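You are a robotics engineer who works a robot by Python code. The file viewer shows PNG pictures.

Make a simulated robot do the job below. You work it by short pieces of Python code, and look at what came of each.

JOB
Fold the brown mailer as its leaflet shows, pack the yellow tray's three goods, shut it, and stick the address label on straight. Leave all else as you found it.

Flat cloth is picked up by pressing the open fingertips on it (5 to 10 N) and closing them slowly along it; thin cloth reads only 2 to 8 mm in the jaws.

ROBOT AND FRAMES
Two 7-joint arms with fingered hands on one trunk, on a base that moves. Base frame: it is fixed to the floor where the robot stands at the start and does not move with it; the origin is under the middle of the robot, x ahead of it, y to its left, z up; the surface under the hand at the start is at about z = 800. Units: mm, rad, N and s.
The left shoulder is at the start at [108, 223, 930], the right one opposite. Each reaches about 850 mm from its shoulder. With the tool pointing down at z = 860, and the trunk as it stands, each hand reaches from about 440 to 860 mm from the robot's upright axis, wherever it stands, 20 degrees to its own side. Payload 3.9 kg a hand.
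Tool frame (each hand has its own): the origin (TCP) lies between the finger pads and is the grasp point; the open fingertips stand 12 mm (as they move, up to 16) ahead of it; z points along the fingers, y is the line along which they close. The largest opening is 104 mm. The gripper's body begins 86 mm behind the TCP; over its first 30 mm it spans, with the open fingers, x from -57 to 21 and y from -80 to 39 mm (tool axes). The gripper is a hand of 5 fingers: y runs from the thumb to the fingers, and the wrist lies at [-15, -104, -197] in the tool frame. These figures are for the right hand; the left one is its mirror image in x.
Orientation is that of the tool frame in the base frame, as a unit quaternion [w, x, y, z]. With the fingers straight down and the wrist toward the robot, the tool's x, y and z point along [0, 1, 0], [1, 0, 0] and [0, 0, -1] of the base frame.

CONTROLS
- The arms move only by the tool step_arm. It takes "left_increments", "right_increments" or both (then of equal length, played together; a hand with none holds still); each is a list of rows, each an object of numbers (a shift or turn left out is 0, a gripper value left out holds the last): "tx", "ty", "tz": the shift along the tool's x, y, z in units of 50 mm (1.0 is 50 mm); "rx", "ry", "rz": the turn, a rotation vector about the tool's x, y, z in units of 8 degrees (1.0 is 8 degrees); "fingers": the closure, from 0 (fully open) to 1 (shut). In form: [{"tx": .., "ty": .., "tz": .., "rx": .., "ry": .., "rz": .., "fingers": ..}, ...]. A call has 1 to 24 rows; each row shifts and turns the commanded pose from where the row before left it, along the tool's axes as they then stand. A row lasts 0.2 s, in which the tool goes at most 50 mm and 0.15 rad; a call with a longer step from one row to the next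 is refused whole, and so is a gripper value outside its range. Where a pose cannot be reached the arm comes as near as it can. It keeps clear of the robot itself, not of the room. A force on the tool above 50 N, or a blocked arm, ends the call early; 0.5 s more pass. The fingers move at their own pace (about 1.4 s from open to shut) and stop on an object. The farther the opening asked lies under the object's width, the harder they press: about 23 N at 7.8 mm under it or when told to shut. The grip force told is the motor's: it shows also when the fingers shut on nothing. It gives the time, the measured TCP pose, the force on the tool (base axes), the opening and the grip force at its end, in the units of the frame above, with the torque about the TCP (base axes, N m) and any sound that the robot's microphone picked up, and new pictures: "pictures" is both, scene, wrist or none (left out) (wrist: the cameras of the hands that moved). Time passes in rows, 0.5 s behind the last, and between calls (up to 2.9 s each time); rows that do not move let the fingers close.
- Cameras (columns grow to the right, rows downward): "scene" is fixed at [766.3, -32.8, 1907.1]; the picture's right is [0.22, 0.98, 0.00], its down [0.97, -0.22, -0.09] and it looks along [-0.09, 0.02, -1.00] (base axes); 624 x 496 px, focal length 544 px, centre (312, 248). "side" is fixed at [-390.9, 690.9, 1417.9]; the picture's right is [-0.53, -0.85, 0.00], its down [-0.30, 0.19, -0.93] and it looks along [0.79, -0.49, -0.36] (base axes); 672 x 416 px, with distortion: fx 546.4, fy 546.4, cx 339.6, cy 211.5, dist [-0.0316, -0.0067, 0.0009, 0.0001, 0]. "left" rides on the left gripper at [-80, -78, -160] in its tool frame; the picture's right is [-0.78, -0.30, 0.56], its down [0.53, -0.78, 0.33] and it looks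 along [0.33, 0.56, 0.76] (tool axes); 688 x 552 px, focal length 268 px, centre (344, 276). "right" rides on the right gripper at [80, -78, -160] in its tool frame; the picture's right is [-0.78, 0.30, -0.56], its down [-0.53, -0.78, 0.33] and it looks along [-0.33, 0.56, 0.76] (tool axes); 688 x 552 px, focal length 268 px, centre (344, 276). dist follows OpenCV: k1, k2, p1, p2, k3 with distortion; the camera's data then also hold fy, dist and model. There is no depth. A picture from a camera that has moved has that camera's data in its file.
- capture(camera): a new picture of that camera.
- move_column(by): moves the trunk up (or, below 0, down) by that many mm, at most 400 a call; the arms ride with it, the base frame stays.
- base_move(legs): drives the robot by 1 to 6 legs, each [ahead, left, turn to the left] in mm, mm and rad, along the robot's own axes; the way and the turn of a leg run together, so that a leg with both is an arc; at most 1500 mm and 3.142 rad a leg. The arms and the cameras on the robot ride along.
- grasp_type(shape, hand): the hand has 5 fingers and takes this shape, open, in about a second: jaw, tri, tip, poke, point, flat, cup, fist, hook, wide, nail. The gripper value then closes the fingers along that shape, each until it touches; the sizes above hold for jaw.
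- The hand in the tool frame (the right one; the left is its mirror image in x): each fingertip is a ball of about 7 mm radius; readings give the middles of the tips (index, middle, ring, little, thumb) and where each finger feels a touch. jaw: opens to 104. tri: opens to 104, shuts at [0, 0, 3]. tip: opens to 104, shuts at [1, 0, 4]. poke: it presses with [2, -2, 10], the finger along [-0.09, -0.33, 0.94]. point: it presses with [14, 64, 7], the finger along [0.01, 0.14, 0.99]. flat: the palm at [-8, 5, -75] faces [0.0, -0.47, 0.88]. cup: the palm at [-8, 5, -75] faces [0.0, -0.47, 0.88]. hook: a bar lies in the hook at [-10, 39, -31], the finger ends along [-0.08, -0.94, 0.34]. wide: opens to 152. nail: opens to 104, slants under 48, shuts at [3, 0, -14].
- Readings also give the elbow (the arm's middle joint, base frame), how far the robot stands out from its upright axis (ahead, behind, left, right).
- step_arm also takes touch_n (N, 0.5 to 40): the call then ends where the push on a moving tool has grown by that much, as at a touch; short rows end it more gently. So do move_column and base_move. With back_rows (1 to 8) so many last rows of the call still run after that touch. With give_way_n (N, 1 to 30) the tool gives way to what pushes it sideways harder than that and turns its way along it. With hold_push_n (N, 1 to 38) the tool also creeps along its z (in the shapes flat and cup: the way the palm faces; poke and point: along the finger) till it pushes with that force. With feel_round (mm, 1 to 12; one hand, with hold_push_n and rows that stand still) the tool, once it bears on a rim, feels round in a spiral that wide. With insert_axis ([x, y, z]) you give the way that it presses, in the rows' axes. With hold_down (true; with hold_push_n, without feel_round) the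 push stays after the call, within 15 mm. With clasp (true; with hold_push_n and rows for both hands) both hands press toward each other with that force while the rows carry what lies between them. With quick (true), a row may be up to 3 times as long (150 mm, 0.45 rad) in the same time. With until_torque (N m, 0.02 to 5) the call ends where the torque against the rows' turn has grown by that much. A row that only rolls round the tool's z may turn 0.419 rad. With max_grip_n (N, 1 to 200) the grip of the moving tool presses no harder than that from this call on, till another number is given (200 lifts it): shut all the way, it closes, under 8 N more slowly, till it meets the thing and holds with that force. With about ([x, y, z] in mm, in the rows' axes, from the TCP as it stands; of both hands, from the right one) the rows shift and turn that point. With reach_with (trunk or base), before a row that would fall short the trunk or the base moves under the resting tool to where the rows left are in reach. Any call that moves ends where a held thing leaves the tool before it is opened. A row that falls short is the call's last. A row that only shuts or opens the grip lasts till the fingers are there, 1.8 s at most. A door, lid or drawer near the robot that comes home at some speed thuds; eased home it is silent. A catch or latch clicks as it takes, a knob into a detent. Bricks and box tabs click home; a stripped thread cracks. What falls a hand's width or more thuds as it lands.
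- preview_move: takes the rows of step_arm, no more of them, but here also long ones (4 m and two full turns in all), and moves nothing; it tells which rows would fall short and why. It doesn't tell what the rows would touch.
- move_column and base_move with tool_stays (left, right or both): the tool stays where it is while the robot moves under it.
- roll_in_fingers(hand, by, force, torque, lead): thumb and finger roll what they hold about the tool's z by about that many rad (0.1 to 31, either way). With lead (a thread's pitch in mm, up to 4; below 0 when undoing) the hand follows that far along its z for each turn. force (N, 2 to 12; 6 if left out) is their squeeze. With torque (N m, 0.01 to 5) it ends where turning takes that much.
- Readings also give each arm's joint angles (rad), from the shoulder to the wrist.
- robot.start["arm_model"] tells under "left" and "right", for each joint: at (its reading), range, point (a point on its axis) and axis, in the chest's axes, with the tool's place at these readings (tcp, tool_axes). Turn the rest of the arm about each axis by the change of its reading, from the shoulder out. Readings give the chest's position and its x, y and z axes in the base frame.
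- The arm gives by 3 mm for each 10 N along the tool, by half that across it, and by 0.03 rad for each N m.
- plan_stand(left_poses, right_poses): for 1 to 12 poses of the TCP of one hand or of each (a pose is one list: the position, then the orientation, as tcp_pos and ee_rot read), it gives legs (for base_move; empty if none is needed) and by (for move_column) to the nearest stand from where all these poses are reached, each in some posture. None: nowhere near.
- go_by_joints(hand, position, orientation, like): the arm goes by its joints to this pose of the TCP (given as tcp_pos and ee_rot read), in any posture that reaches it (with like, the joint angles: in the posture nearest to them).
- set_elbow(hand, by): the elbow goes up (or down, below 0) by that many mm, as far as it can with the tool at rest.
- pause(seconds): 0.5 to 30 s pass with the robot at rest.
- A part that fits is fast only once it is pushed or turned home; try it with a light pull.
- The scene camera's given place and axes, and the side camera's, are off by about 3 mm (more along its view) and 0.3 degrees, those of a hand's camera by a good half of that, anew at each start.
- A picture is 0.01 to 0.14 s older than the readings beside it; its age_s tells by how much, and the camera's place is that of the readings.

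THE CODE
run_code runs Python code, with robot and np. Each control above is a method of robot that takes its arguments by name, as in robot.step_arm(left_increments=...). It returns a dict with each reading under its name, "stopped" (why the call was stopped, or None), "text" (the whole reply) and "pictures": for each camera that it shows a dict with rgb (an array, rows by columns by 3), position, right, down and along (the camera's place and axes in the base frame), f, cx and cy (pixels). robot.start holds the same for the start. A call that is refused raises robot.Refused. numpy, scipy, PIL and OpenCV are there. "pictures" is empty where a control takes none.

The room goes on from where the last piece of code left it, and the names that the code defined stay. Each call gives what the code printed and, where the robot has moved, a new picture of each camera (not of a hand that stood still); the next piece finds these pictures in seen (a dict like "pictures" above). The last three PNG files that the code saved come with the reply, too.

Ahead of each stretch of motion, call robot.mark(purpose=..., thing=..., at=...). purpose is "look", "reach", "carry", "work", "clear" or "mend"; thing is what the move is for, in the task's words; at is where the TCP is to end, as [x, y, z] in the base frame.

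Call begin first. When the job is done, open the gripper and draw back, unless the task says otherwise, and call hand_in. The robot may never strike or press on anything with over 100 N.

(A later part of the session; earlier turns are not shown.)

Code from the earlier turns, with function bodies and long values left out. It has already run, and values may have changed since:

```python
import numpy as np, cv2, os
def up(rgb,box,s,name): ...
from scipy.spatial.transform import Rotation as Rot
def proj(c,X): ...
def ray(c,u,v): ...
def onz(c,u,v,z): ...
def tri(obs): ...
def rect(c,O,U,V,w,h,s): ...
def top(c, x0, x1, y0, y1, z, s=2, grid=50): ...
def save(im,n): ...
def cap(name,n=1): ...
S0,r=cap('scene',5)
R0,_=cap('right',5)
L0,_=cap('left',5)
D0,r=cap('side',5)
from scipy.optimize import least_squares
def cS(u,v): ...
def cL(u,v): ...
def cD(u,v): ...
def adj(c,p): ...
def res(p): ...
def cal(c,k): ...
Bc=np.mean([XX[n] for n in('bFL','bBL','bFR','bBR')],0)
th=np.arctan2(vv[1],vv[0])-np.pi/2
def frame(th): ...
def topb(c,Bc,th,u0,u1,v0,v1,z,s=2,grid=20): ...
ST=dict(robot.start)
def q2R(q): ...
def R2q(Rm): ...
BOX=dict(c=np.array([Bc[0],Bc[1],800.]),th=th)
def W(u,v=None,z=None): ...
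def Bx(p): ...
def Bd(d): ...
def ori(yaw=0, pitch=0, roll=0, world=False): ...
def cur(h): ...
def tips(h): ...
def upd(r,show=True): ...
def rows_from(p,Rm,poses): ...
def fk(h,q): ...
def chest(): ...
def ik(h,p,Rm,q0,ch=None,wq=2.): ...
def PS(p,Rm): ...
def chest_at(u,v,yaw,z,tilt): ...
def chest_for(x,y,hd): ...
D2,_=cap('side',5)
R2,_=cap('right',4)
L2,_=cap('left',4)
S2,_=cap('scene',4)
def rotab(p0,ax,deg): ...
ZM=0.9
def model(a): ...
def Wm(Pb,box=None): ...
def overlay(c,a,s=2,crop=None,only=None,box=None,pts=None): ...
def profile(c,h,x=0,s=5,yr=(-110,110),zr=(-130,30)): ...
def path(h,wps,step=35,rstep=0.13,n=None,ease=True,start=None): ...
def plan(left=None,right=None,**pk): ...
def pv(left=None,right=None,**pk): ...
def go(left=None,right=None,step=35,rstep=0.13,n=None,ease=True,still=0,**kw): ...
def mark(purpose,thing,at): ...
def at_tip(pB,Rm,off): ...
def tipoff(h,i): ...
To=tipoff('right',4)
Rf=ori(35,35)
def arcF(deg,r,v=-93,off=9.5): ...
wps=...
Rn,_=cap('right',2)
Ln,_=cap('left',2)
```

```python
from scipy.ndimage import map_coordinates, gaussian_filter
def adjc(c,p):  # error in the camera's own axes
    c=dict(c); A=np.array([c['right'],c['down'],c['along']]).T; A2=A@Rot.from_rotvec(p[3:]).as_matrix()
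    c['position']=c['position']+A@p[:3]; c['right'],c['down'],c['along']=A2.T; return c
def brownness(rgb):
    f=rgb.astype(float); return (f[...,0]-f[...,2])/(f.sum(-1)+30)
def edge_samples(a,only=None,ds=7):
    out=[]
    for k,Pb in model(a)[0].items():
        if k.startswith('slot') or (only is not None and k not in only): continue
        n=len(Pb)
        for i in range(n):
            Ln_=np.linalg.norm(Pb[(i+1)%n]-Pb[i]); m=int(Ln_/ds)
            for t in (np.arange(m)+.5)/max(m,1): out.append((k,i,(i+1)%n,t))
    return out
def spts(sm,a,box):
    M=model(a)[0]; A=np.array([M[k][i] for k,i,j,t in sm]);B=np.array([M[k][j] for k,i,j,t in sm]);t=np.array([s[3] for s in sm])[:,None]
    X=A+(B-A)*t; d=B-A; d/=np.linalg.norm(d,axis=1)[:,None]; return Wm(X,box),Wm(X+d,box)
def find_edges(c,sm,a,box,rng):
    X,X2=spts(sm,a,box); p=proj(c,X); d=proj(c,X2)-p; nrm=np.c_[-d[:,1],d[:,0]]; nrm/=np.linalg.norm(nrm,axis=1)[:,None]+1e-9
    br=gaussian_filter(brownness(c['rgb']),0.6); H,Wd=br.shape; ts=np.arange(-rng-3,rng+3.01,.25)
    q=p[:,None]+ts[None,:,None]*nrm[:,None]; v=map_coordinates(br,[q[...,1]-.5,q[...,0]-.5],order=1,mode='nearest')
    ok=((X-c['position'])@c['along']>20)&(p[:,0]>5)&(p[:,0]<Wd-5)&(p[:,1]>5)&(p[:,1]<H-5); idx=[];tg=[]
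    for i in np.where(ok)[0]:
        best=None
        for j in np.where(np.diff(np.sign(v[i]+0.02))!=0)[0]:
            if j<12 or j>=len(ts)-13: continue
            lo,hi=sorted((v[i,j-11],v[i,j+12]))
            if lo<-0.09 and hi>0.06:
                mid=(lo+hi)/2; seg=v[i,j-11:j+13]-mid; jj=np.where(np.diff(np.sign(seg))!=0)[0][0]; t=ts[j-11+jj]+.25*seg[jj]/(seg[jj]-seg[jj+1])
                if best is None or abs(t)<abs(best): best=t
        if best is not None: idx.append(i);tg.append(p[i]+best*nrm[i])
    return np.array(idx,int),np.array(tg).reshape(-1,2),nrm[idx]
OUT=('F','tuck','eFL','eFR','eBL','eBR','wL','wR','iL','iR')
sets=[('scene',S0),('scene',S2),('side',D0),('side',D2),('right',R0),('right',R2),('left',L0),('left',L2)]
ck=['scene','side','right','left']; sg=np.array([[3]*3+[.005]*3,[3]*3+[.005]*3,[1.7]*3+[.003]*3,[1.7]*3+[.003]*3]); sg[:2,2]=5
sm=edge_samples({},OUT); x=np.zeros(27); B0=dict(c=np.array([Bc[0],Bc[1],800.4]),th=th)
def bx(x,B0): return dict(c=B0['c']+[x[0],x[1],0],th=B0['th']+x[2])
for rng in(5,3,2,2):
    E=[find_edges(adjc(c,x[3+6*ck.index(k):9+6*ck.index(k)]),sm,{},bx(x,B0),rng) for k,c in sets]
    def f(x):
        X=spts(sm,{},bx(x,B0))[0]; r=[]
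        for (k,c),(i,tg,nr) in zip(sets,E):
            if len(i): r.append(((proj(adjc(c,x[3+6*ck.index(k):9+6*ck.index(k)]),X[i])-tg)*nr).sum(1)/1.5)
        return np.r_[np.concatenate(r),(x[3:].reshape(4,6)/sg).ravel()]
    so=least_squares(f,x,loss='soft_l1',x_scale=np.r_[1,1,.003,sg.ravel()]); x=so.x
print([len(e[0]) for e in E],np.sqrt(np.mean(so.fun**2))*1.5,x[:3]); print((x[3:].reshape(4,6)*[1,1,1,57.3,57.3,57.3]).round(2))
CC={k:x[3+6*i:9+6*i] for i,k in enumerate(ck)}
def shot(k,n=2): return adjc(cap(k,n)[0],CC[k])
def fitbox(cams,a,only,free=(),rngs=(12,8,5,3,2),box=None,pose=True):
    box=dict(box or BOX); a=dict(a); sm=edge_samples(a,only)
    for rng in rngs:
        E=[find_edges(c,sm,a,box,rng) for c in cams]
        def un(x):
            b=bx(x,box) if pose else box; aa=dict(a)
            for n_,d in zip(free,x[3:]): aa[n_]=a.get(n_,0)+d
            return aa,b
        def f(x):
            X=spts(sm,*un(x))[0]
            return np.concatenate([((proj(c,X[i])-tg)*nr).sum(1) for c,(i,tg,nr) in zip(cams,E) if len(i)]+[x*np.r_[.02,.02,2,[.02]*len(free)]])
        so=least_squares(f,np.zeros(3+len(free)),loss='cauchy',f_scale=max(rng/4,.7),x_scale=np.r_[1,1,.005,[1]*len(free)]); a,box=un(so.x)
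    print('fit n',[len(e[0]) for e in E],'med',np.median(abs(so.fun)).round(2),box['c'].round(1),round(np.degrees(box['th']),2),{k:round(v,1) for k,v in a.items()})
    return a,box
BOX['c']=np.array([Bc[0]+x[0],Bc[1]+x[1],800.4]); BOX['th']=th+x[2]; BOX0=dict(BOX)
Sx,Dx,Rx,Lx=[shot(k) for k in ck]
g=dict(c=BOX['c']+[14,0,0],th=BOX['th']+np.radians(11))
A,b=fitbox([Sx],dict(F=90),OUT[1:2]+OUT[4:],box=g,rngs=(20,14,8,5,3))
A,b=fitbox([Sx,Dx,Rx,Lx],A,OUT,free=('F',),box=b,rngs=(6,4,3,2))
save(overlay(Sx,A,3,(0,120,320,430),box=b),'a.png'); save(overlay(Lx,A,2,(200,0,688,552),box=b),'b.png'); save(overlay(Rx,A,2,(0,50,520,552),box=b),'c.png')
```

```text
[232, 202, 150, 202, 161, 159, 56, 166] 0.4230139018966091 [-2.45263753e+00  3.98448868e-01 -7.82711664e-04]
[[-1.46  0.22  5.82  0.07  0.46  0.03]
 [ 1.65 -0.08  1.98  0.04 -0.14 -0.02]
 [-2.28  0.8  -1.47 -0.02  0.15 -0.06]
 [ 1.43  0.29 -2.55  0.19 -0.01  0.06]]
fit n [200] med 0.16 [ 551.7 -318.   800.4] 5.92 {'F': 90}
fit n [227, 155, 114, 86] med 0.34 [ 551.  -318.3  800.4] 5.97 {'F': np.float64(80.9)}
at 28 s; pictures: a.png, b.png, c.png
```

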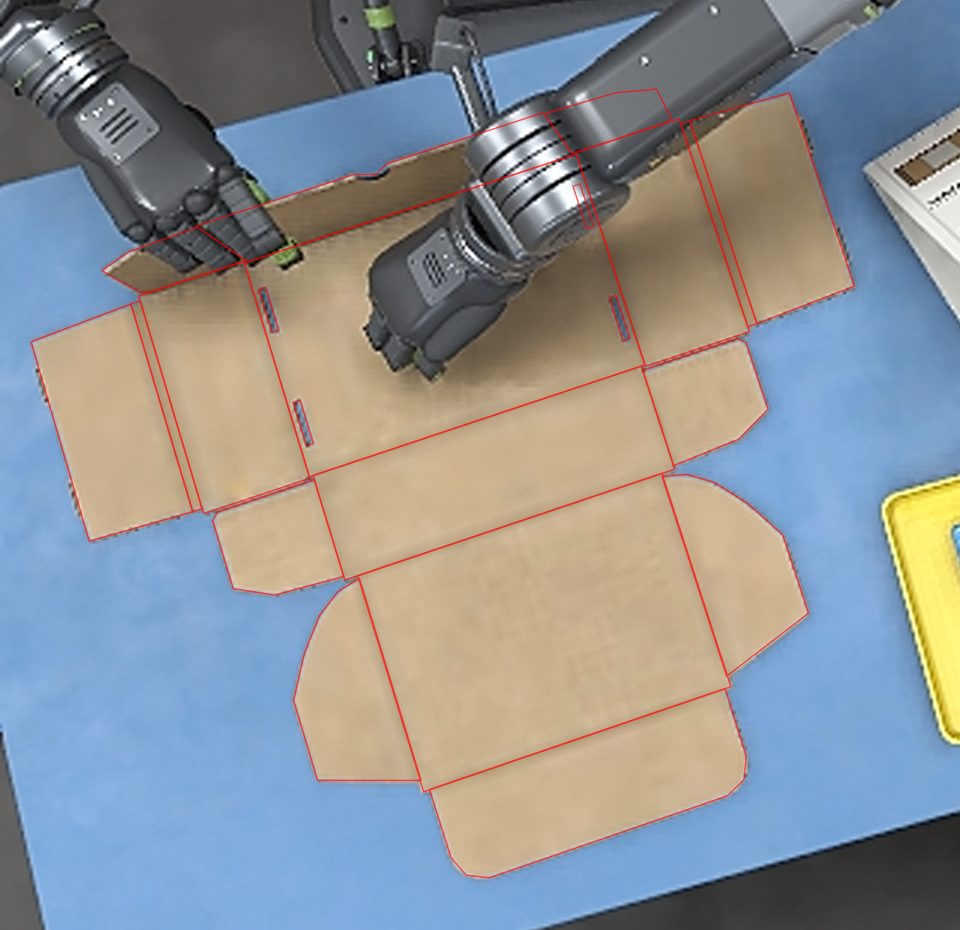

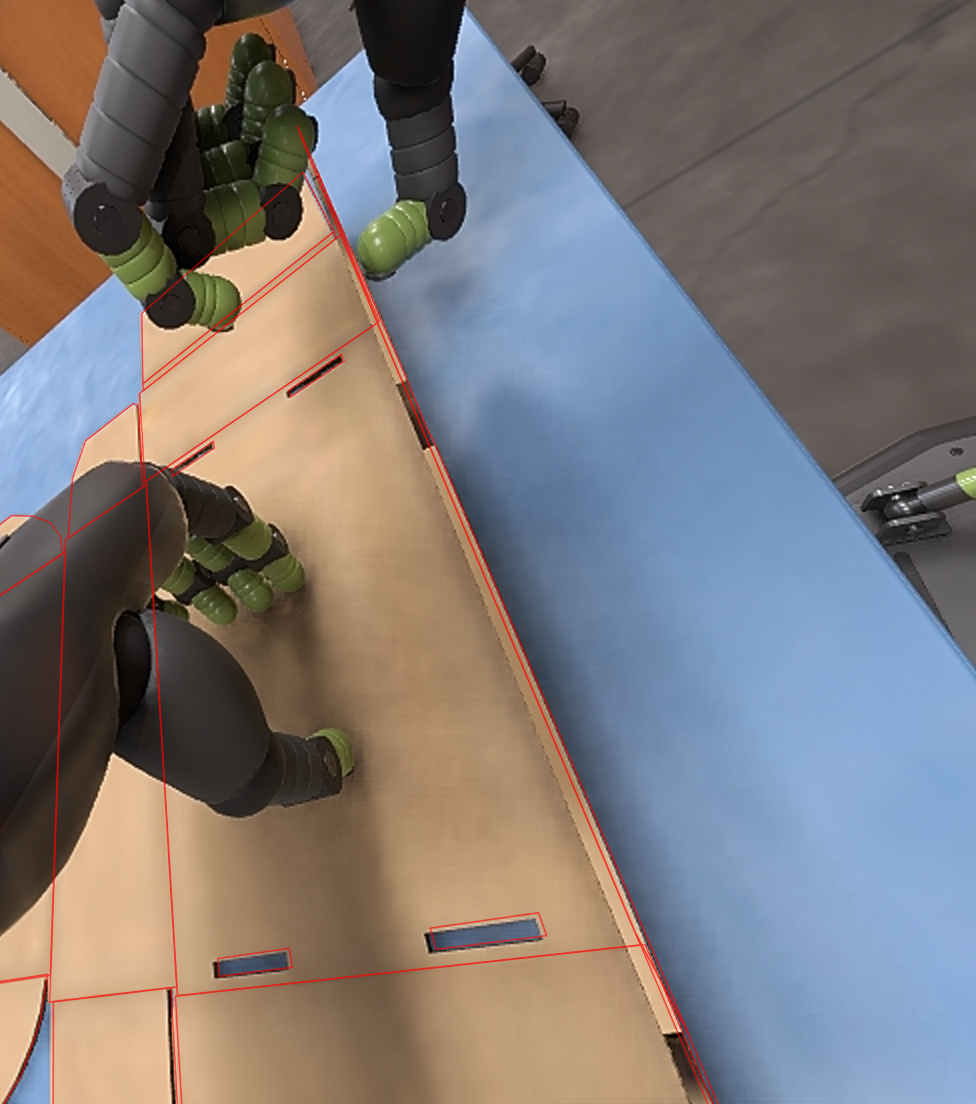

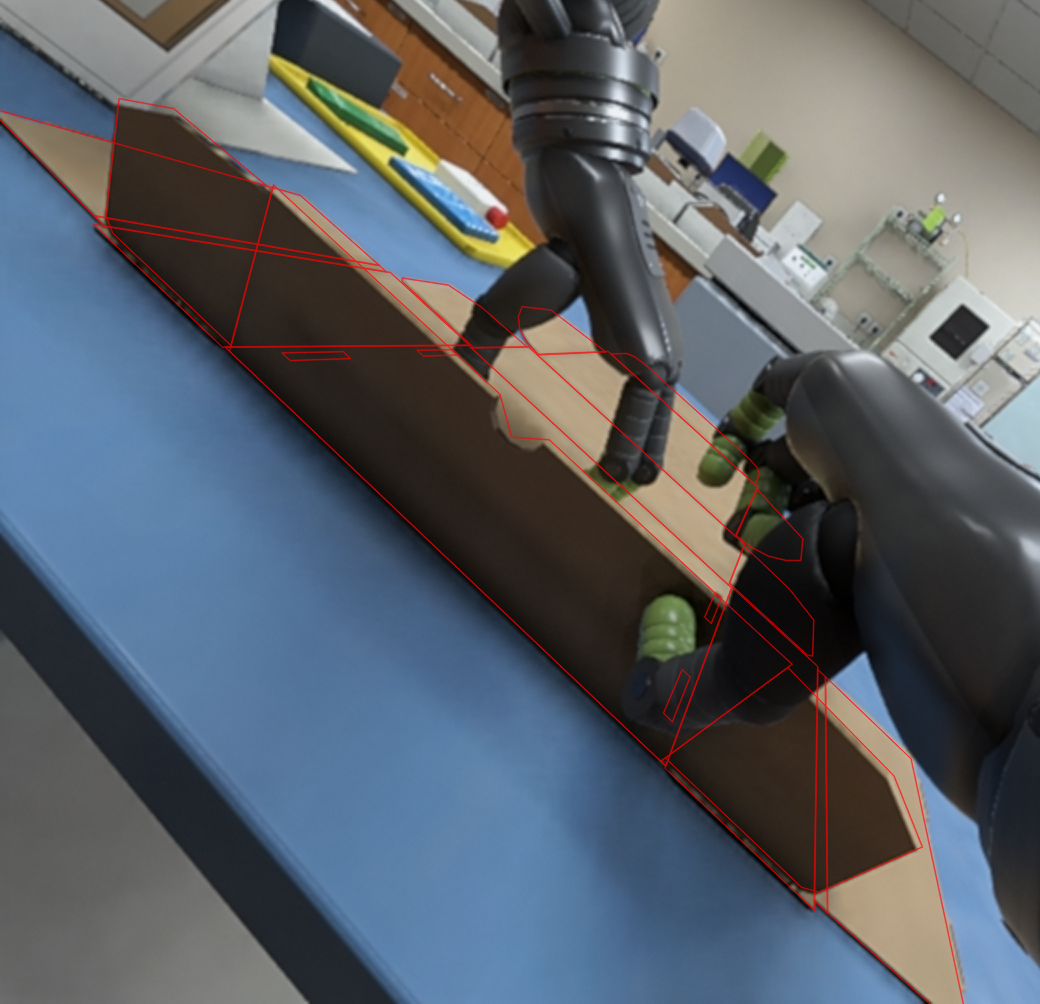

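```python
BOX.update(b)
mark('work','brown mailer (hold the base down)',cur('left')[0])
r=upd(robot.step_arm(left_increments=[{'tz':0.}]*4,hold_push_n=26,hold_down=True))
To=tipoff('right',4); Rf=cur('right')[1]; print(Bx(tips('right')[4]))
vv_=Bx(tips('right')[4])[1]
wps=[at_tip(arcF(d,r_,vv_),Rf,To) for d,r_ in((92,60),(103,60),(114,60),(125,60))]
mark('work','brown mailer front wall',wps[-1][0])
r=go(right=wps,step=8,still=3)
Sx,Dx,Rx,Lx=[shot(k) for k in ck]
A,b=fitbox([Sx,Dx,Lx],dict(F=120),OUT[1:2]+OUT[4:],rngs=(8,5,3))
save(overlay(Lx,A,2,(200,0,688,552),box=b),'b.png'); save(overlay(Rx,A,2,(0,50,520,552),box=b),'c.png')
```

```text
t 29.2 stopped: None
  l tcpB [-7.  20.5 13.6] F [ 0.8  1.1 25.8] w 55.4 gf 0.4 idx [ -7.5 -13.5  10.6] th [-9.3 56.3 10.2]
  r tcpB [-65.  -66.7  64.2] F [-3.8 -0.  -1.9] w 43.6 gf 0.1 idx [-51.6 -58.4  92.5] th [-95.6 -79.6  59. ]
   | left_mean force: [1.54, 0.63, 21.48]
   | left_still pressing with: 26
   | left_touch: [[-9.3, 36.2, 11.7], [7.3, 34.2, 12.3], -, -, [-0.7, -41.0, 10.9]]
   | right_mean force: [-3.49, 0.02, -0.03]
   | right_touch: [-, -, -, -, [-2.3, -24.0, -7.4]]
   | left joints allow a turn about the tool's z of: [2.793, -2.094]
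[-95.62250284 -79.57875475  58.96527337]
t 31.3 stopped: None
  l tcpB [-7.  20.3 13.6] F [ 1.9  0.6 25.4] w 55.9 gf 0.2 idx [ -7.4 -13.7  10.6] th [-9.2 56.1 10.2]
  r tcpB [-18.6 -66.3  62.2] F [-3.4  1.1  0.5] w 43.6 gf 0.1 idx [ -5.2 -58.1  90.5] th [-48.5 -79.   58.2]
   | left_mean force: [1.19, 0.85, 25.63]
   | left_still pressing with: 26
   | left_touch: [[-9.0, 35.9, 12.1], [7.3, 34.6, 12.4], -, -, [-1.2, -40.5, 11.5]]
   | right_mean force: [-3.19, -0.02, 0.35]
   | right_touch: [-, -, -, -, [-3.6, -24.5, -7.4]]
   | right joints allow a turn about the tool's z of: [2.269, -5.061]
fit n [200, 111, 32] med 0.17 [ 551.6 -318.   800.4] 5.91 {'F': 120}
at 31 s; pictures: scene, right, side, b.png, c.png
```

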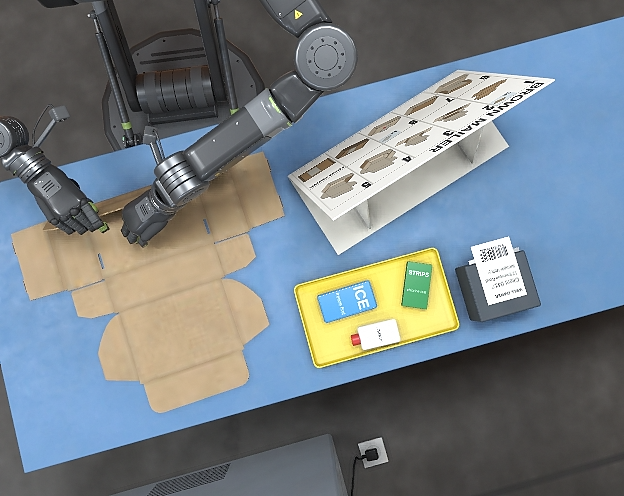

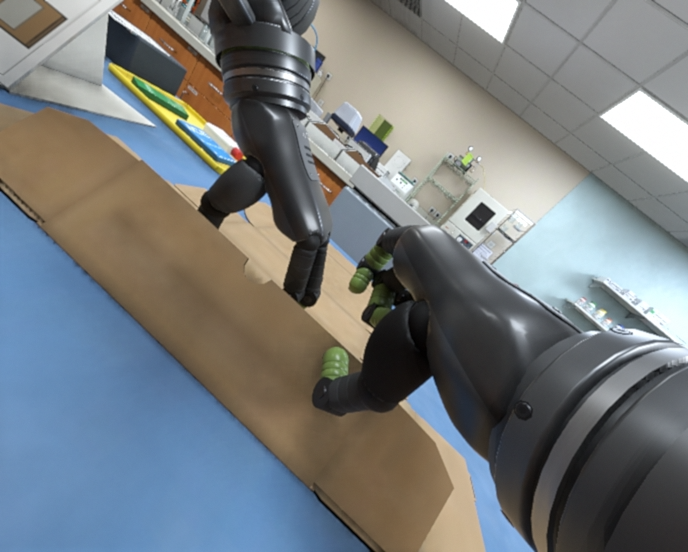

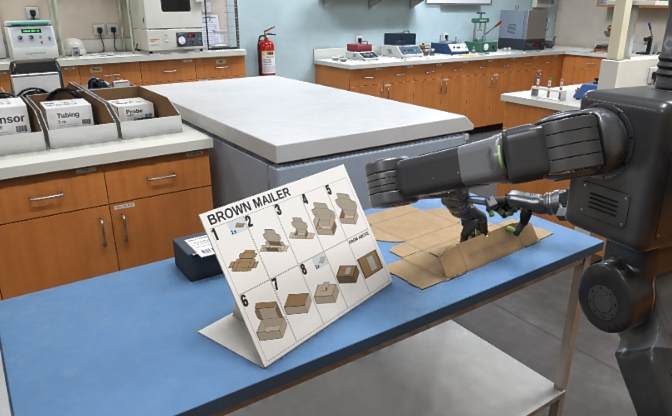

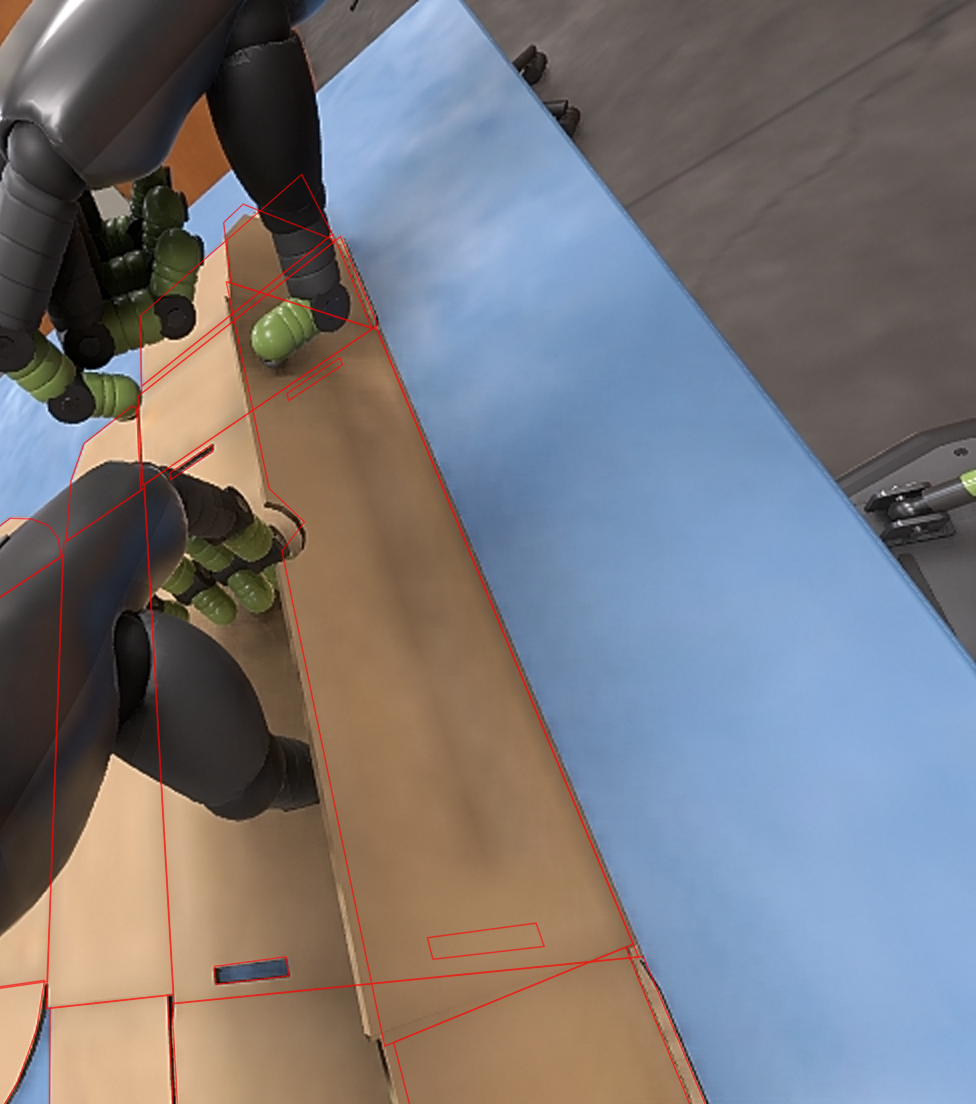

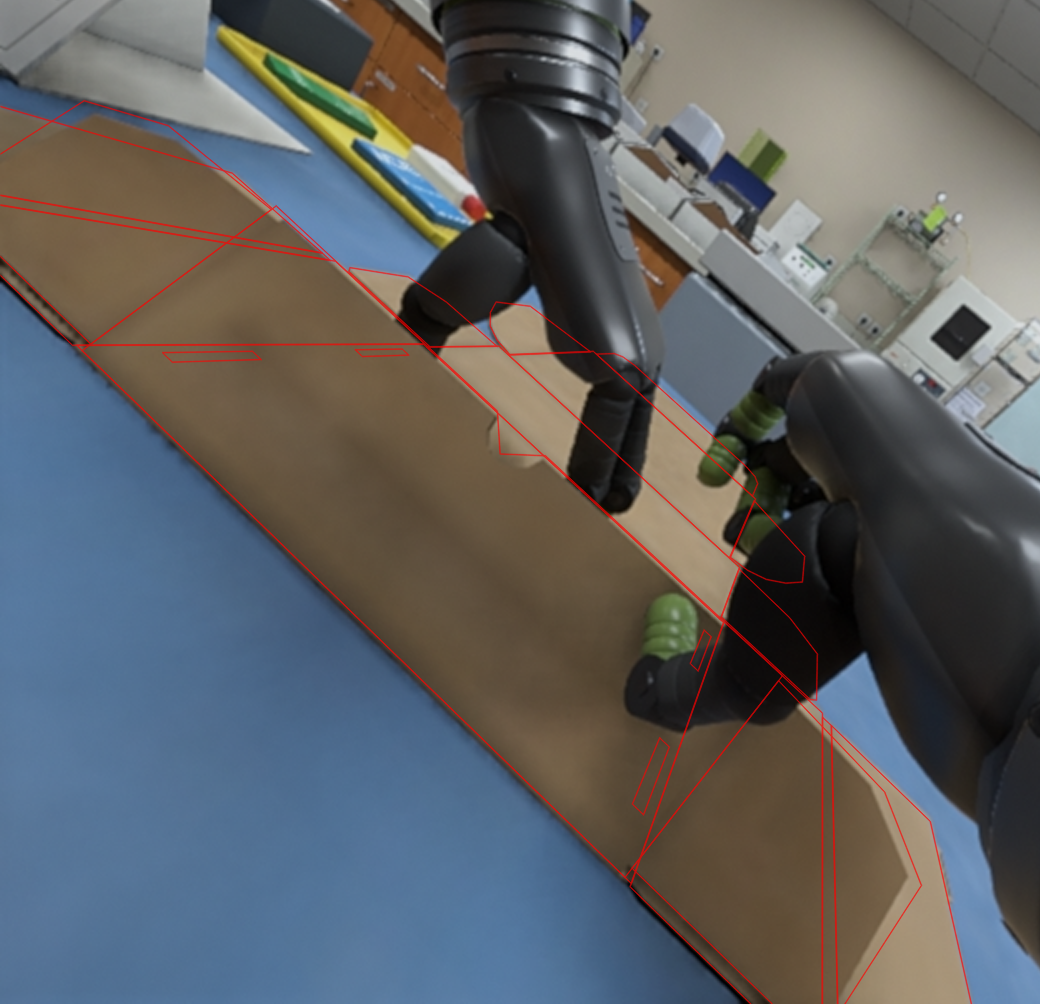

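```python
BOX.update(b)
wps=[at_tip(arcF(d,r_,vv_),Rf,To) for d,r_ in((105,62),(88,63),(72,64))]
mark('clear','brown mailer front wall',wps[-1][0])
r=go(right=wps,step=14,still=2)
Sx,Dx,Rx,Lx=[shot(k) for k in ck]
A,b=fitbox([Sx,Dx,Rx,Lx],dict(F=88),OUT,free=('F',),rngs=(14,8,5,3))
save(overlay(Lx,A,2,(200,0,688,552),box=b),'b.png'); save(overlay(Rx,A,2,(0,50,520,552),box=b),'c.png')
```

```text
t 33.0 stopped: None
  l tcpB [-7.6 19.9 13.6] F [ 1.1  1.1 25.8] w 55.9 gf 0.4 idx [ -8.1 -14.   10.6] th [-9.9 57.1 11.2]
  r tcpB [-72.7 -68.6  62.7] F [-0.9 -0.8 -0.2] w 43.9 gf 0.1 idx [-59.2 -60.3  90.9] th [-103.5  -80.7   57.8]
   | left_mean force: [1.14, 2.01, 25.77]
   | left_still pressing with: 26
   | left_touch: [[-8.9, 35.6, 11.5], [7.1, 34.4, 12.5], -, -, [-1.1, -40.6, 10.7]]
   | right_mean force: [-0.36, -0.24, -0.39]
   | right_touch: [-, -, -, -, [-0.7, -25.1, -6.4]]
   | right joints allow a turn about the tool's z of: [2.269, -5.061]
fit n [228, 156, 107, 70] med 0.26 [ 551.6 -318.1  800.4] 5.92 {'F': np.float64(70.7)}
at 33 s; pictures: scene, right, side, b.png, c.png
```

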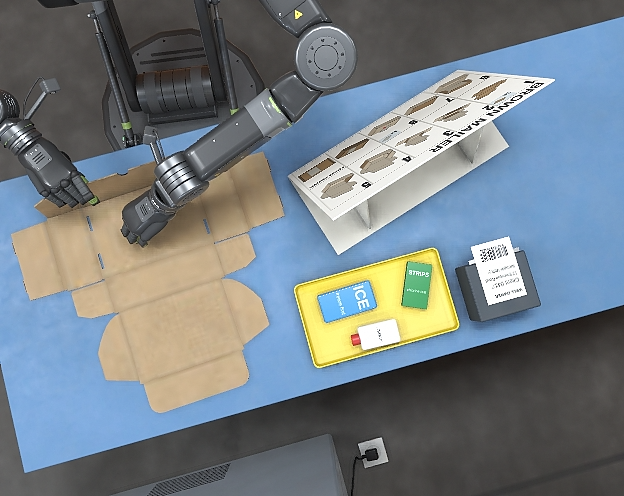

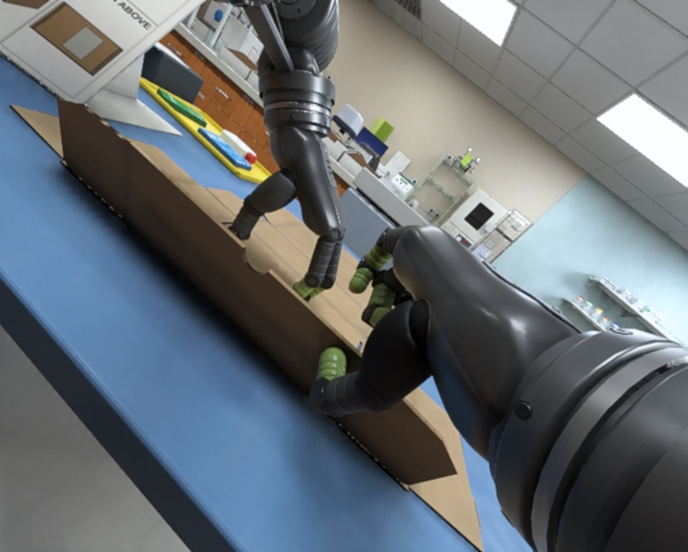

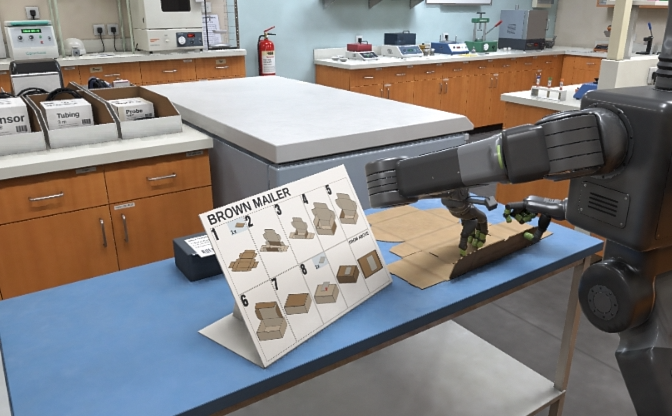

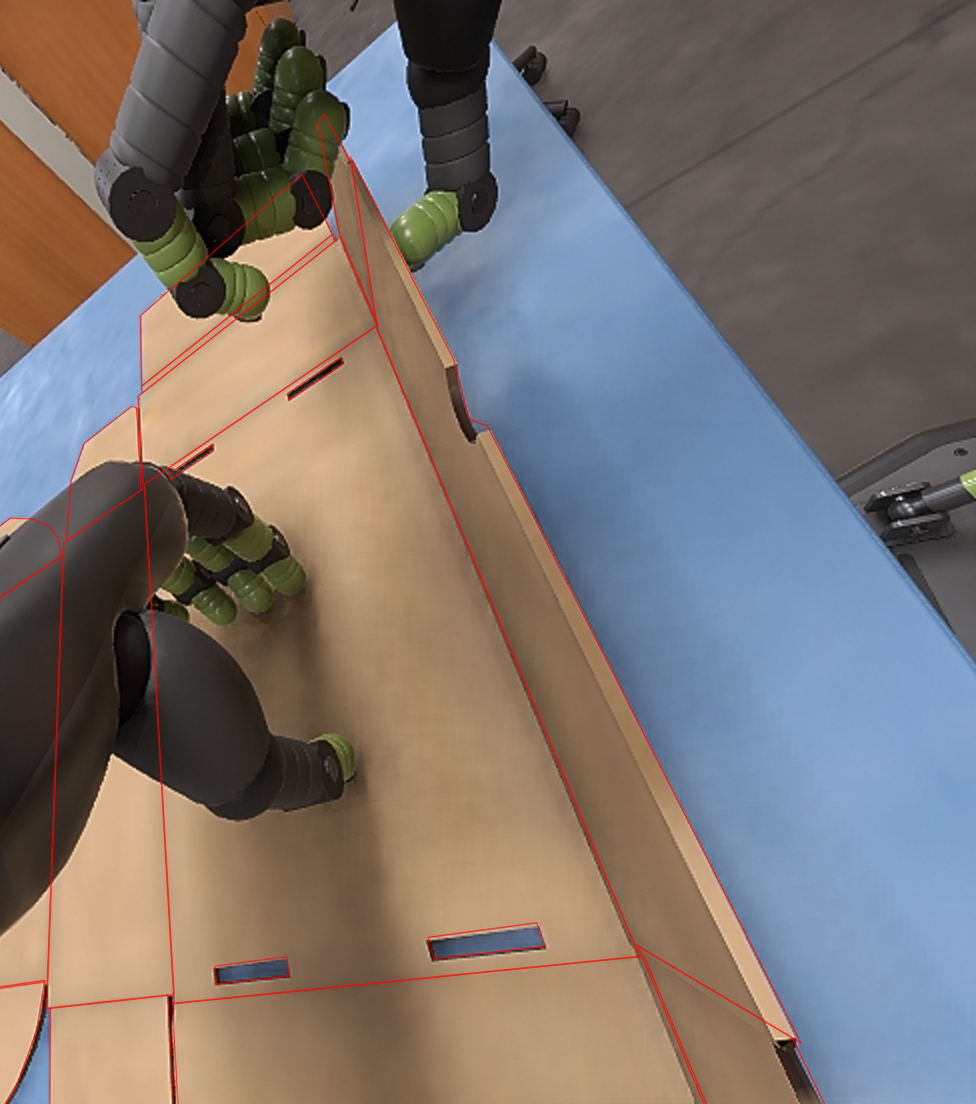

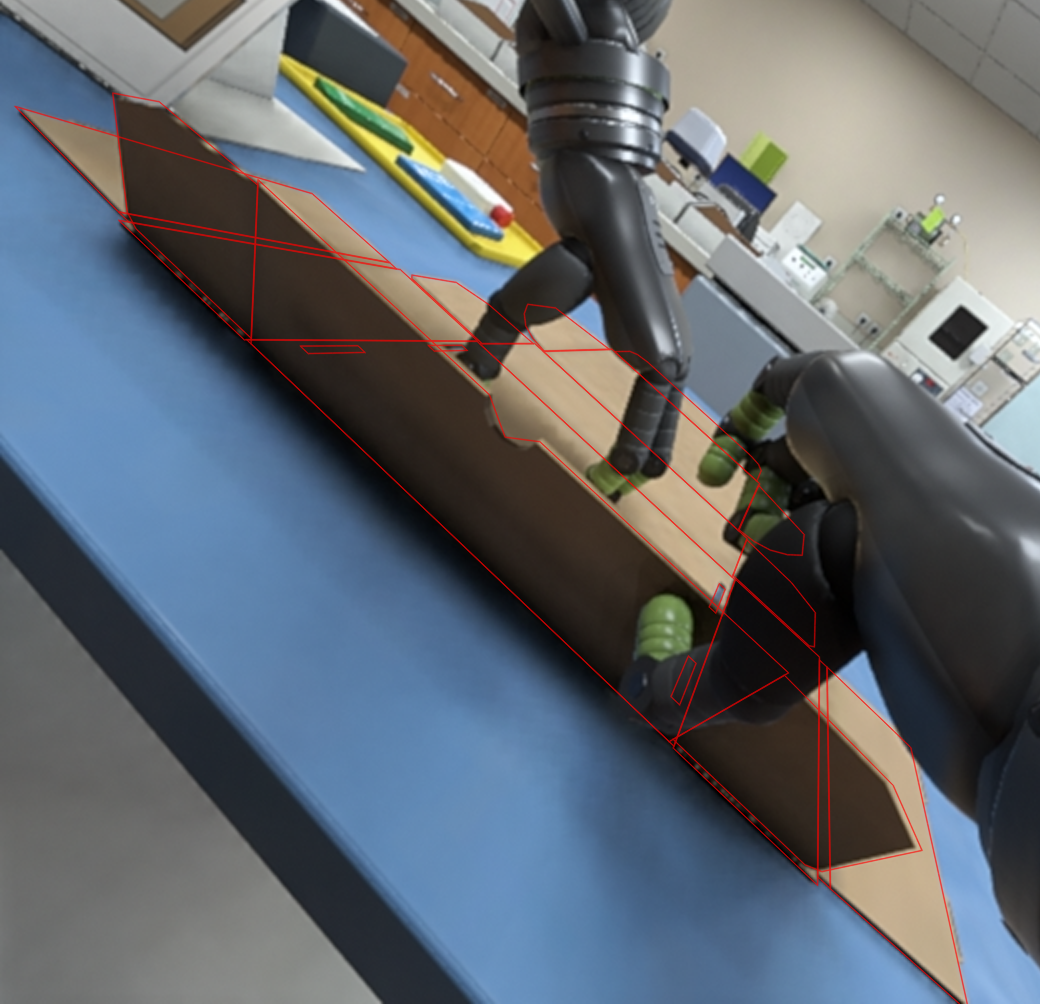

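```python
wps=[at_tip(arcF(d,r_,vv_),Rf,To) for d,r_ in((62,64),(52,64))]
mark('clear','brown mailer front wall',wps[-1][0])
r=go(right=wps,step=14,still=2)
Sx,Dx,Rx,Lx=[shot(k) for k in ck]
A,b=fitbox([Sx,Dx,Rx,Lx],dict(F=62),OUT,free=('F',),rngs=(14,8,5,3))
save(overlay(Lx,A,2,(200,0,688,552),box=b),'b.png')
```

```text
t 34.1 stopped: None
  l tcpB [-7.6 19.9 13.6] F [ 1.5  1.1 24.9] w 55.9 gf 0.2 idx [ -8.1 -14.   10.6] th [-9.9 57.1 11.2]
  r tcpB [-91.4 -64.8  52.2] F [-0.2 -0.3  0.1] w 43.6 gf 0.1 idx [-77.9 -56.5  80.4] th [-122.1  -76.8   47.5]
   | left_mean force: [1.2, 1.23, 26.04]
   | left_still pressing with: 26
   | left_touch: [[-8.9, 35.6, 11.8], [7.2, 34.2, 12.4], -, -, [-1.3, -41.4, 11.1]]
   | right_mean force: [0.04, 0.04, -0.14]
   | right joints allow a turn about the tool's z of: [2.269, -5.061]
fit n [234, 138, 97, 71] med 0.26 [ 551.3 -318.1  800.4] 5.93 {'F': np.float64(62.3)}
at 34 s; pictures: scene, right, side, b.png
```

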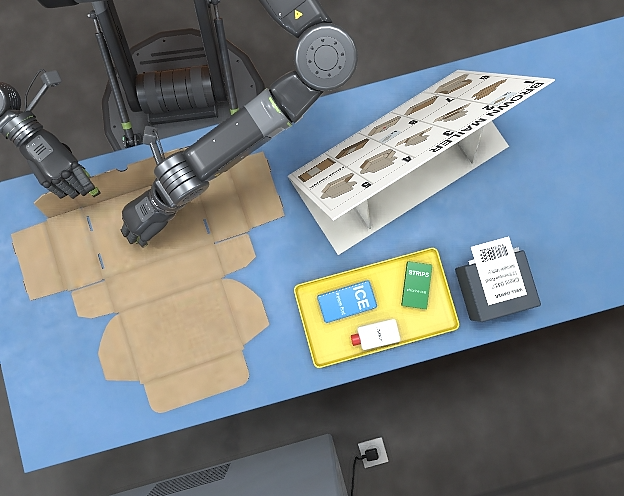

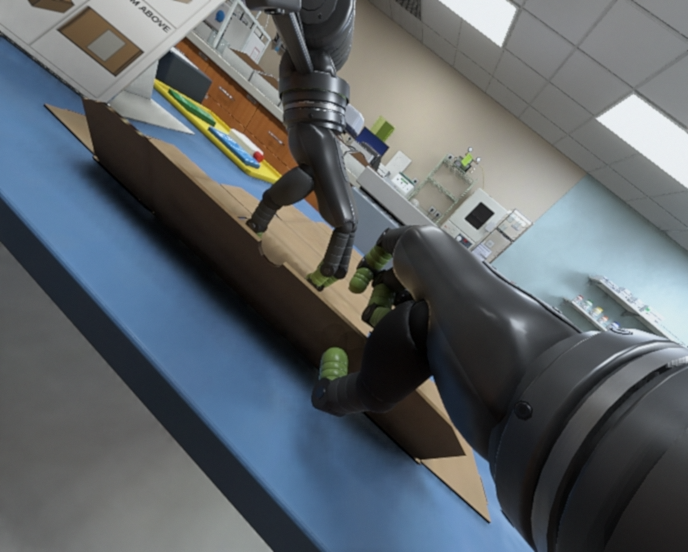

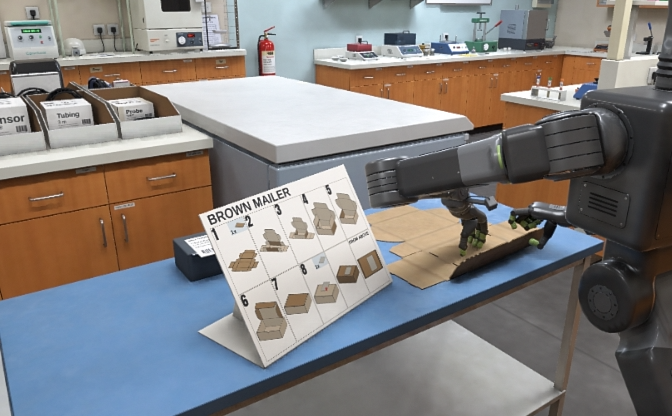

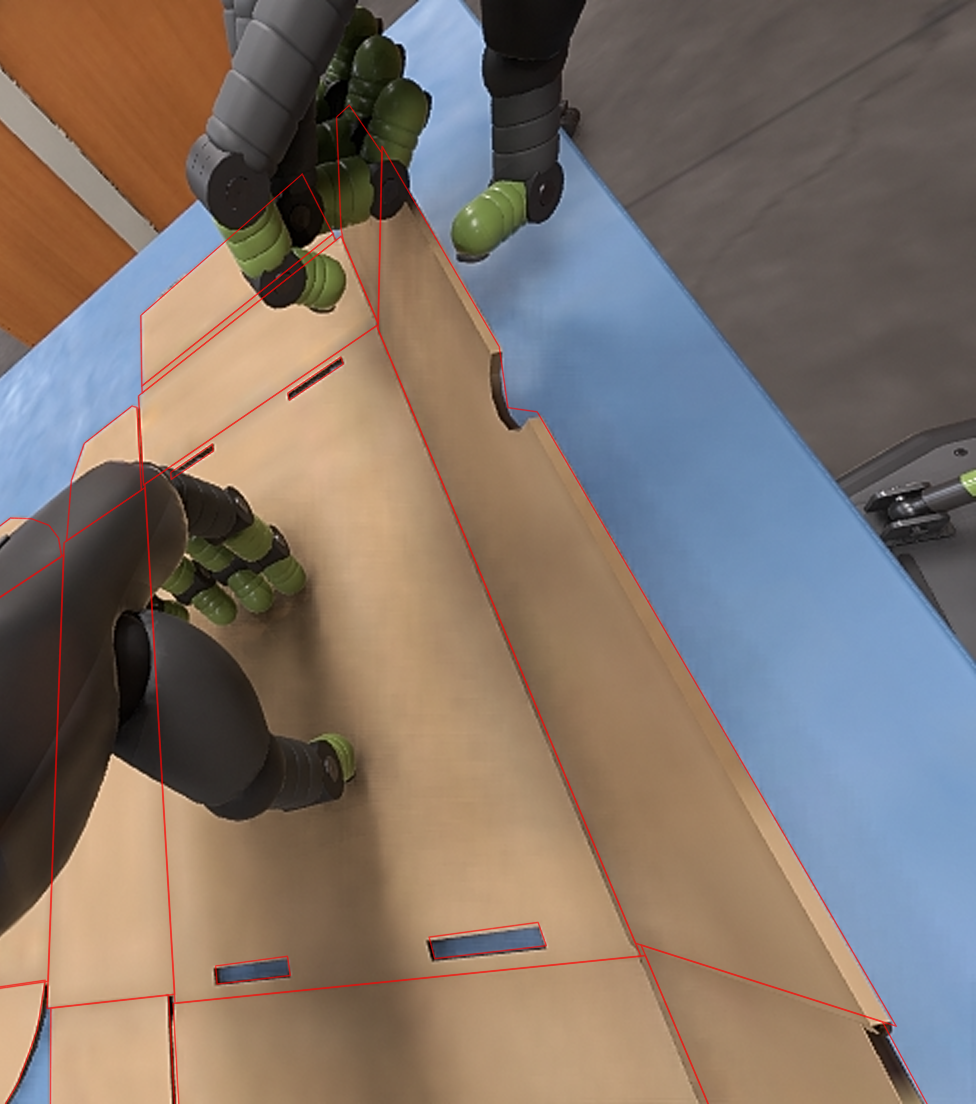

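```python
BOX.update(b)
R2c=adjc(R2,CC['right']); S2c=adjc(S2,CC['scene'])
TE=[onz(R2c,899/3,40+1340/3,800.4),onz(R2c,1094/3,40+434/3,800.4),onz(R2c,432/3,40+1290/3,800.4),onz(S2c,25,472,800.4),onz(S2c,623,18,800.4),onz(S2c,0,181,800.4)]
print(np.round(TE,1))
# capsule model of the hand (right; left mirrored), jaw-like shapes
def hand_caps(h,w,wide=False):
    y=w/2+7; C=[]
    zt=lambda y_:min(4.,-82+np.sqrt(max(89.6**2-(y_-30)**2,1)))
    for nm,x,mc,dz,dy,Lf in(('idx',6,(6,30,-82),0,0,89.6),('mid',-11,(-12,32,-86),1,1,94),('ring',-28,(-29,30,-86),-3,1.5,90),('lit',-43,(-46,22,-88),-21,-1,78)):
        tp=np.array([x,y+dy,zt(y)-1+dz]); mc=np.array(mc,float); d=np.linalg.norm(tp-mc); e=(tp-mc)/d; nn=np.array([0,e[2],-e[1]]); bl=np.sqrt(max(Lf**2-d**2,0))*0.42
        pip=mc+e*d*.55+nn*bl; C+=[(nm+'P',mc,pip,9),(nm,pip,tp,7.3)]
    tp=np.array([0,-y,zt(y)-2]); cm=np.array([5,-32,-95.]); d=np.linalg.norm(tp-cm); e=(tp-cm)/d; nn=np.array([0,-e[2],e[1]]); bl=np.sqrt(max(102**2-d**2,0))*.45+2
    mc=cm+e*d*.45+nn*bl+[4,0,0]; ip=cm+e*d*.8+nn*bl*.7
    C+=[('thB',cm,mc,13),('thP',mc,ip,9),('th',ip,tp,8)]
    for x,x2 in((9,0),(-17,-15),(-44,-30)): C.append(('palm',np.array([x,22,-86.]),np.array([x2,-42,-116.]),15))
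    C+=[('flange',np.array([-15,-62,-140.]),np.array([-15,-72,-153.]),34),('wrist',np.array([-15,-104,-197.]),np.array([-15,-104,-198.]),42),('cam',np.array([85,-86,-171.]),np.array([86,-87,-173.]),22)]
    m=np.array([1 if h=='right' else -1,1,1]); return [(n_,a*m,b_*m,r_) for n_,a,b_,r_ in C]
def hand_pts(h,p,Rm,w):
    N=[];X=[];Rr=[]
    for n_,a,b_,r_ in hand_caps(h,w):
        for t in np.linspace(0,1,max(2,int(np.linalg.norm(b_-a)/5))): N.append(n_);X.append(p+Rm@(a+(b_-a)*t));Rr.append(r_)
    return N,np.array(X),np.array(Rr)
def poly_dist(Q,poly):
    poly=np.array(poly,float); A_=poly;B_=np.roll(poly,-1,0); d=B_-A_
    t=np.clip(((Q[:,None,:2]-A_)*d).sum(-1)/(d*d).sum(-1),0,1); de=np.linalg.norm(Q[:,None,:2]-(A_+t[...,None]*d),axis=-1).min(1)
    cr=((A_[:,1]>Q[:,1:2])!=(B_[:,1]>Q[:,1:2]))&(Q[:,0:1]<d[:,0]*(Q[:,1:2]-A_[:,1])/(d[:,1]+1e-12)+A_[:,0])
    return np.hypot(np.where(cr.sum(1)%2==1,0,de),Q[:,2]-ZM)
FLAT={k:v[:,:2] for k,v in model({})[0].items()}
def clear(h,p,Rm,w,a,lim=3):
    N,X,Rr=hand_pts(h,p,Rm,w); XB=np.array([Bx(x_) for x_ in X]); T=model(a)[1]; out={}
    for k in T:
        if k.startswith('slot'): continue
        Q=(np.c_[XB,np.ones(len(XB))]@np.linalg.inv(T[k]).T)[:,:3]; d=poly_dist(Q,FLAT[k])-Rr-1
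        for i in np.where(d<lim)[0]: out[N[i]+'/'+k]=min(out.get(N[i]+'/'+k,99),round(float(d[i])))
    return out
def RB(Rb): return Rot.from_euler('z',BOX['th']).as_matrix()@Rb
def sup(theta,gam=22,tilt=0):
    g=np.radians(gam); z=np.array([0,np.cos(g),np.sin(g)]); y=np.array([0,np.sin(g),-np.cos(g)]); Rb=np.array([np.cross(y,z),y,z]).T
    return RB(Rot.from_euler('x',-np.radians(tilt)).as_matrix()@Rot.from_rotvec([0,-np.radians(theta),0]).as_matrix()@Rb)
def arcB(deg,r,v,off=8.3):
    a=np.radians(deg); return (76.5+r*np.cos(a)+off*np.sin(a),v,1+r*np.sin(a)-off*np.cos(a))
MID=(-11,59,4);RING=(-28,60,0);IDX=(6,58,3)
def backpath():
    o=[]
    for d in(0,15,30,45,60,75,90,100): o.append((d,at_tip(arcB(d,67,-107 if d<10 else -104),sup(d),MID)))
    for d,hr,tl,r_ in((112,103,3,53),(124,105,7,56),(134,106,10,59),(143,107,12,61)): o.append((d,at_tip(arcB(d,r_,-104),sup(hr,20,tl),RING)))
    return o
BOXnow=dict(BOX); BOXT=dict(c=np.array([492,-563,800.4]),th=np.radians(-4)); BOX.update(BOXT)
stand=W(-350,-50,0); ch=chest_for(stand[0],stand[1],BOX['th']); print(stand)
q=np.array([1.0,0.8,-1.4,1.3,2.1,-0.9,1.6])
for d,(p,Rm) in backpath():
    q,e,pts=ik('right',p,Rm,q,ch,wq=1); print(d,round(e,1),q.round(2),Bx(pts[3]).round(),clear('right',p,Rm,104,dict(B=d,F=63)))
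H2=at_tip((-48,25,9.5),ori(-90,0,18),(-2,0,3))
print('L',ik('left',*H2,np.array(ST['left_joint angles']),ch,wq=1)[:2],[clear('left',*H2,104,dict(F=63,B=d,lid=l)) for d,l in((120,0),(143,-25))])
for nm,P_ in(('side0',at_tip((0,-252,-12),ori(90,50),MID)),('side1',at_tip((0,-100,120),ori(90,35),MID)),('front',at_tip((-95,-80,60),ori(35,20),(0,-40,2)))):
    q,e,pts=ik('right',*P_,np.array([1.,1,-1.4,1.5,1.5,-.8,-1.]),ch,wq=1); print(nm,round(e,1),q.round(2),Bx(pts[3]).round())
BOX.update(BOXnow)
H2=at_tip((-48,25,9.5),ori(-90,0,18),(-2,0,3)); q,e,pts=ik('left',*H2,np.array(ST['left_joint angles']),ch,wq=1); print('L before drag',e,q.round(2),pts[3].round())
```

```text
[[ 402.6 -675.4  800.4]
 [ 977.1 -648.   800.4]
 [ 393.7 -496.1  800.4]
 [ 975.6 -646.5  800.4]
 [ 337.4  748.1  800.4]
 [ 396.3 -595.8  800.4]]
[ 139.36475872 -588.4634367   800.4       ]
0 0.0 [ 0.79  0.51 -1.11  0.85  2.48 -1.2   1.21] [-124. -418.  204.] {'mid/B': 1, 'idx/lid': 1, 'mid/eBR': 3, 'litP/eBR': 1, 'palm/eBR': 2, 'idx/wR': 1}
15 0.0 [ 0.72  0.59 -1.05  1.05  2.45 -1.07  1.02] [-145. -440.  200.] {'mid/B': 1, 'idx/lid': 1, 'litP/eBR': 1, 'palm/eBR': 0, 'idx/wR': 1}
30 0.0 [ 0.64  0.65 -0.97  1.2   2.42 -0.97  0.81] [-168. -456.  194.] {'mid/B': 1, 'idx/lid': 1, 'litP/eBR': 1, 'palm/eBR': 0, 'idx/wR': 1}
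45 0.0 [ 0.54  0.68 -0.88  1.32  2.4  -0.9   0.58] [-192. -466.  185.] {'mid/B': 1, 'idx/lid': 1, 'litP/eBR': 1, 'palm/eBR': 0, 'idx/wR': 1}
60 0.0 [ 0.43  0.69 -0.78  1.41  2.39 -0.87  0.31] [-217. -469.  173.] {'mid/B': 1, 'idx/lid': 1, 'litP/eBR': 1, 'palm/eBR': 0, 'idx/wR': 1}
75 0.0 [ 0.32  0.67 -0.67  1.46  2.39 -0.87  0.03] [-242. -466.  159.] {'mid/B': 1, 'idx/lid': 1, 'litP/eBR': 1, 'palm/eBR': 0, 'idx/wR': 1}
90 0.0 [ 0.22  0.62 -0.57  1.47  2.39 -0.92 -0.27] [-264. -456.  145.] {'mid/B': 1, 'idx/lid': 1, 'litP/eBR': 1, 'palm/eBR': 0, 'idx/wR': 1}
100 0.0 [ 0.17  0.59 -0.51  1.46  2.39 -0.97 -0.48] [-277. -446.  135.] {'mid/B': 1, 'idx/lid': 1, 'litP/eBR': 1, 'palm/eBR': 0, 'idx/wR': 1}
112 0.0 [ 0.1   0.61 -0.5   1.57  2.35 -0.89 -0.51] [-296. -454.  137.] {'mid/B': 2, 'ring/B': 1, 'mid/lid': 2, 'ringP/eBR': 0, 'ring/eBR': 1, 'litP/eBR': -6, 'lit/eBR': 1, 'palm/eBR': -5}
124 0.0 [ 0.07  0.66 -0.51  1.65  2.3  -0.83 -0.5 ] [-304. -466.  144.] {'ring/B': 1, 'ringP/eBR': 2, 'ring/eBR': 2, 'litP/eBR': -4, 'lit/eBR': 1, 'palm/eBR': -4}
134 0.0 [ 0.05  0.7  -0.53  1.71  2.25 -0.78 -0.49] [-309. -476.  151.] {'ring/B': 1, 'ring/eBR': 2, 'litP/eBR': -2, 'lit/eBR': 0, 'palm/eBR': -2}
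143 0.0 [ 0.03  0.72 -0.53  1.74  2.23 -0.75 -0.49] [-314. -481.  154.] {'ring/B': 1, 'ring/eBR': 3, 'litP/eBR': 0, 'lit/eBR': -2, 'palm/eBR': 2}
L (array([ 0.97186261,  0.890712  , -1.66115679,  2.20368507,  0.68842156,
       -0.67952669, -0.1549944 ]), np.float64(0.010499555766419403)) [{'idx/base': 0, 'th/base': 2}, {'idx/base': 0, 'th/base': 2, 'litP/lid': 2, 'palm/lid': -2, 'flange/lid': -4, 'flange/tuck': -4, 'wrist/tuck': -7, 'flange/wL': -2}]
side0 0.0 [ 0.36  0.73 -0.71  0.88  2.5  -1.59 -2.18] [-237. -481.  174.]
side1 0.0 [ 0.56  0.99 -0.97  1.85  2.29 -0.82 -1.49] [-226. -538.  249.]
front 0.0 [-0.2   0.3  -0.68  2.43 -0.06 -1.1   0.16] [-388. -357.   94.]
L before drag 0.039225274858309185 [ 0.97  1.43 -1.61  1.96  1.83 -0.42 -1.37] [ 239.  -49. 1170.]
at 34 s; pictures: none, as the robot has not moved
```

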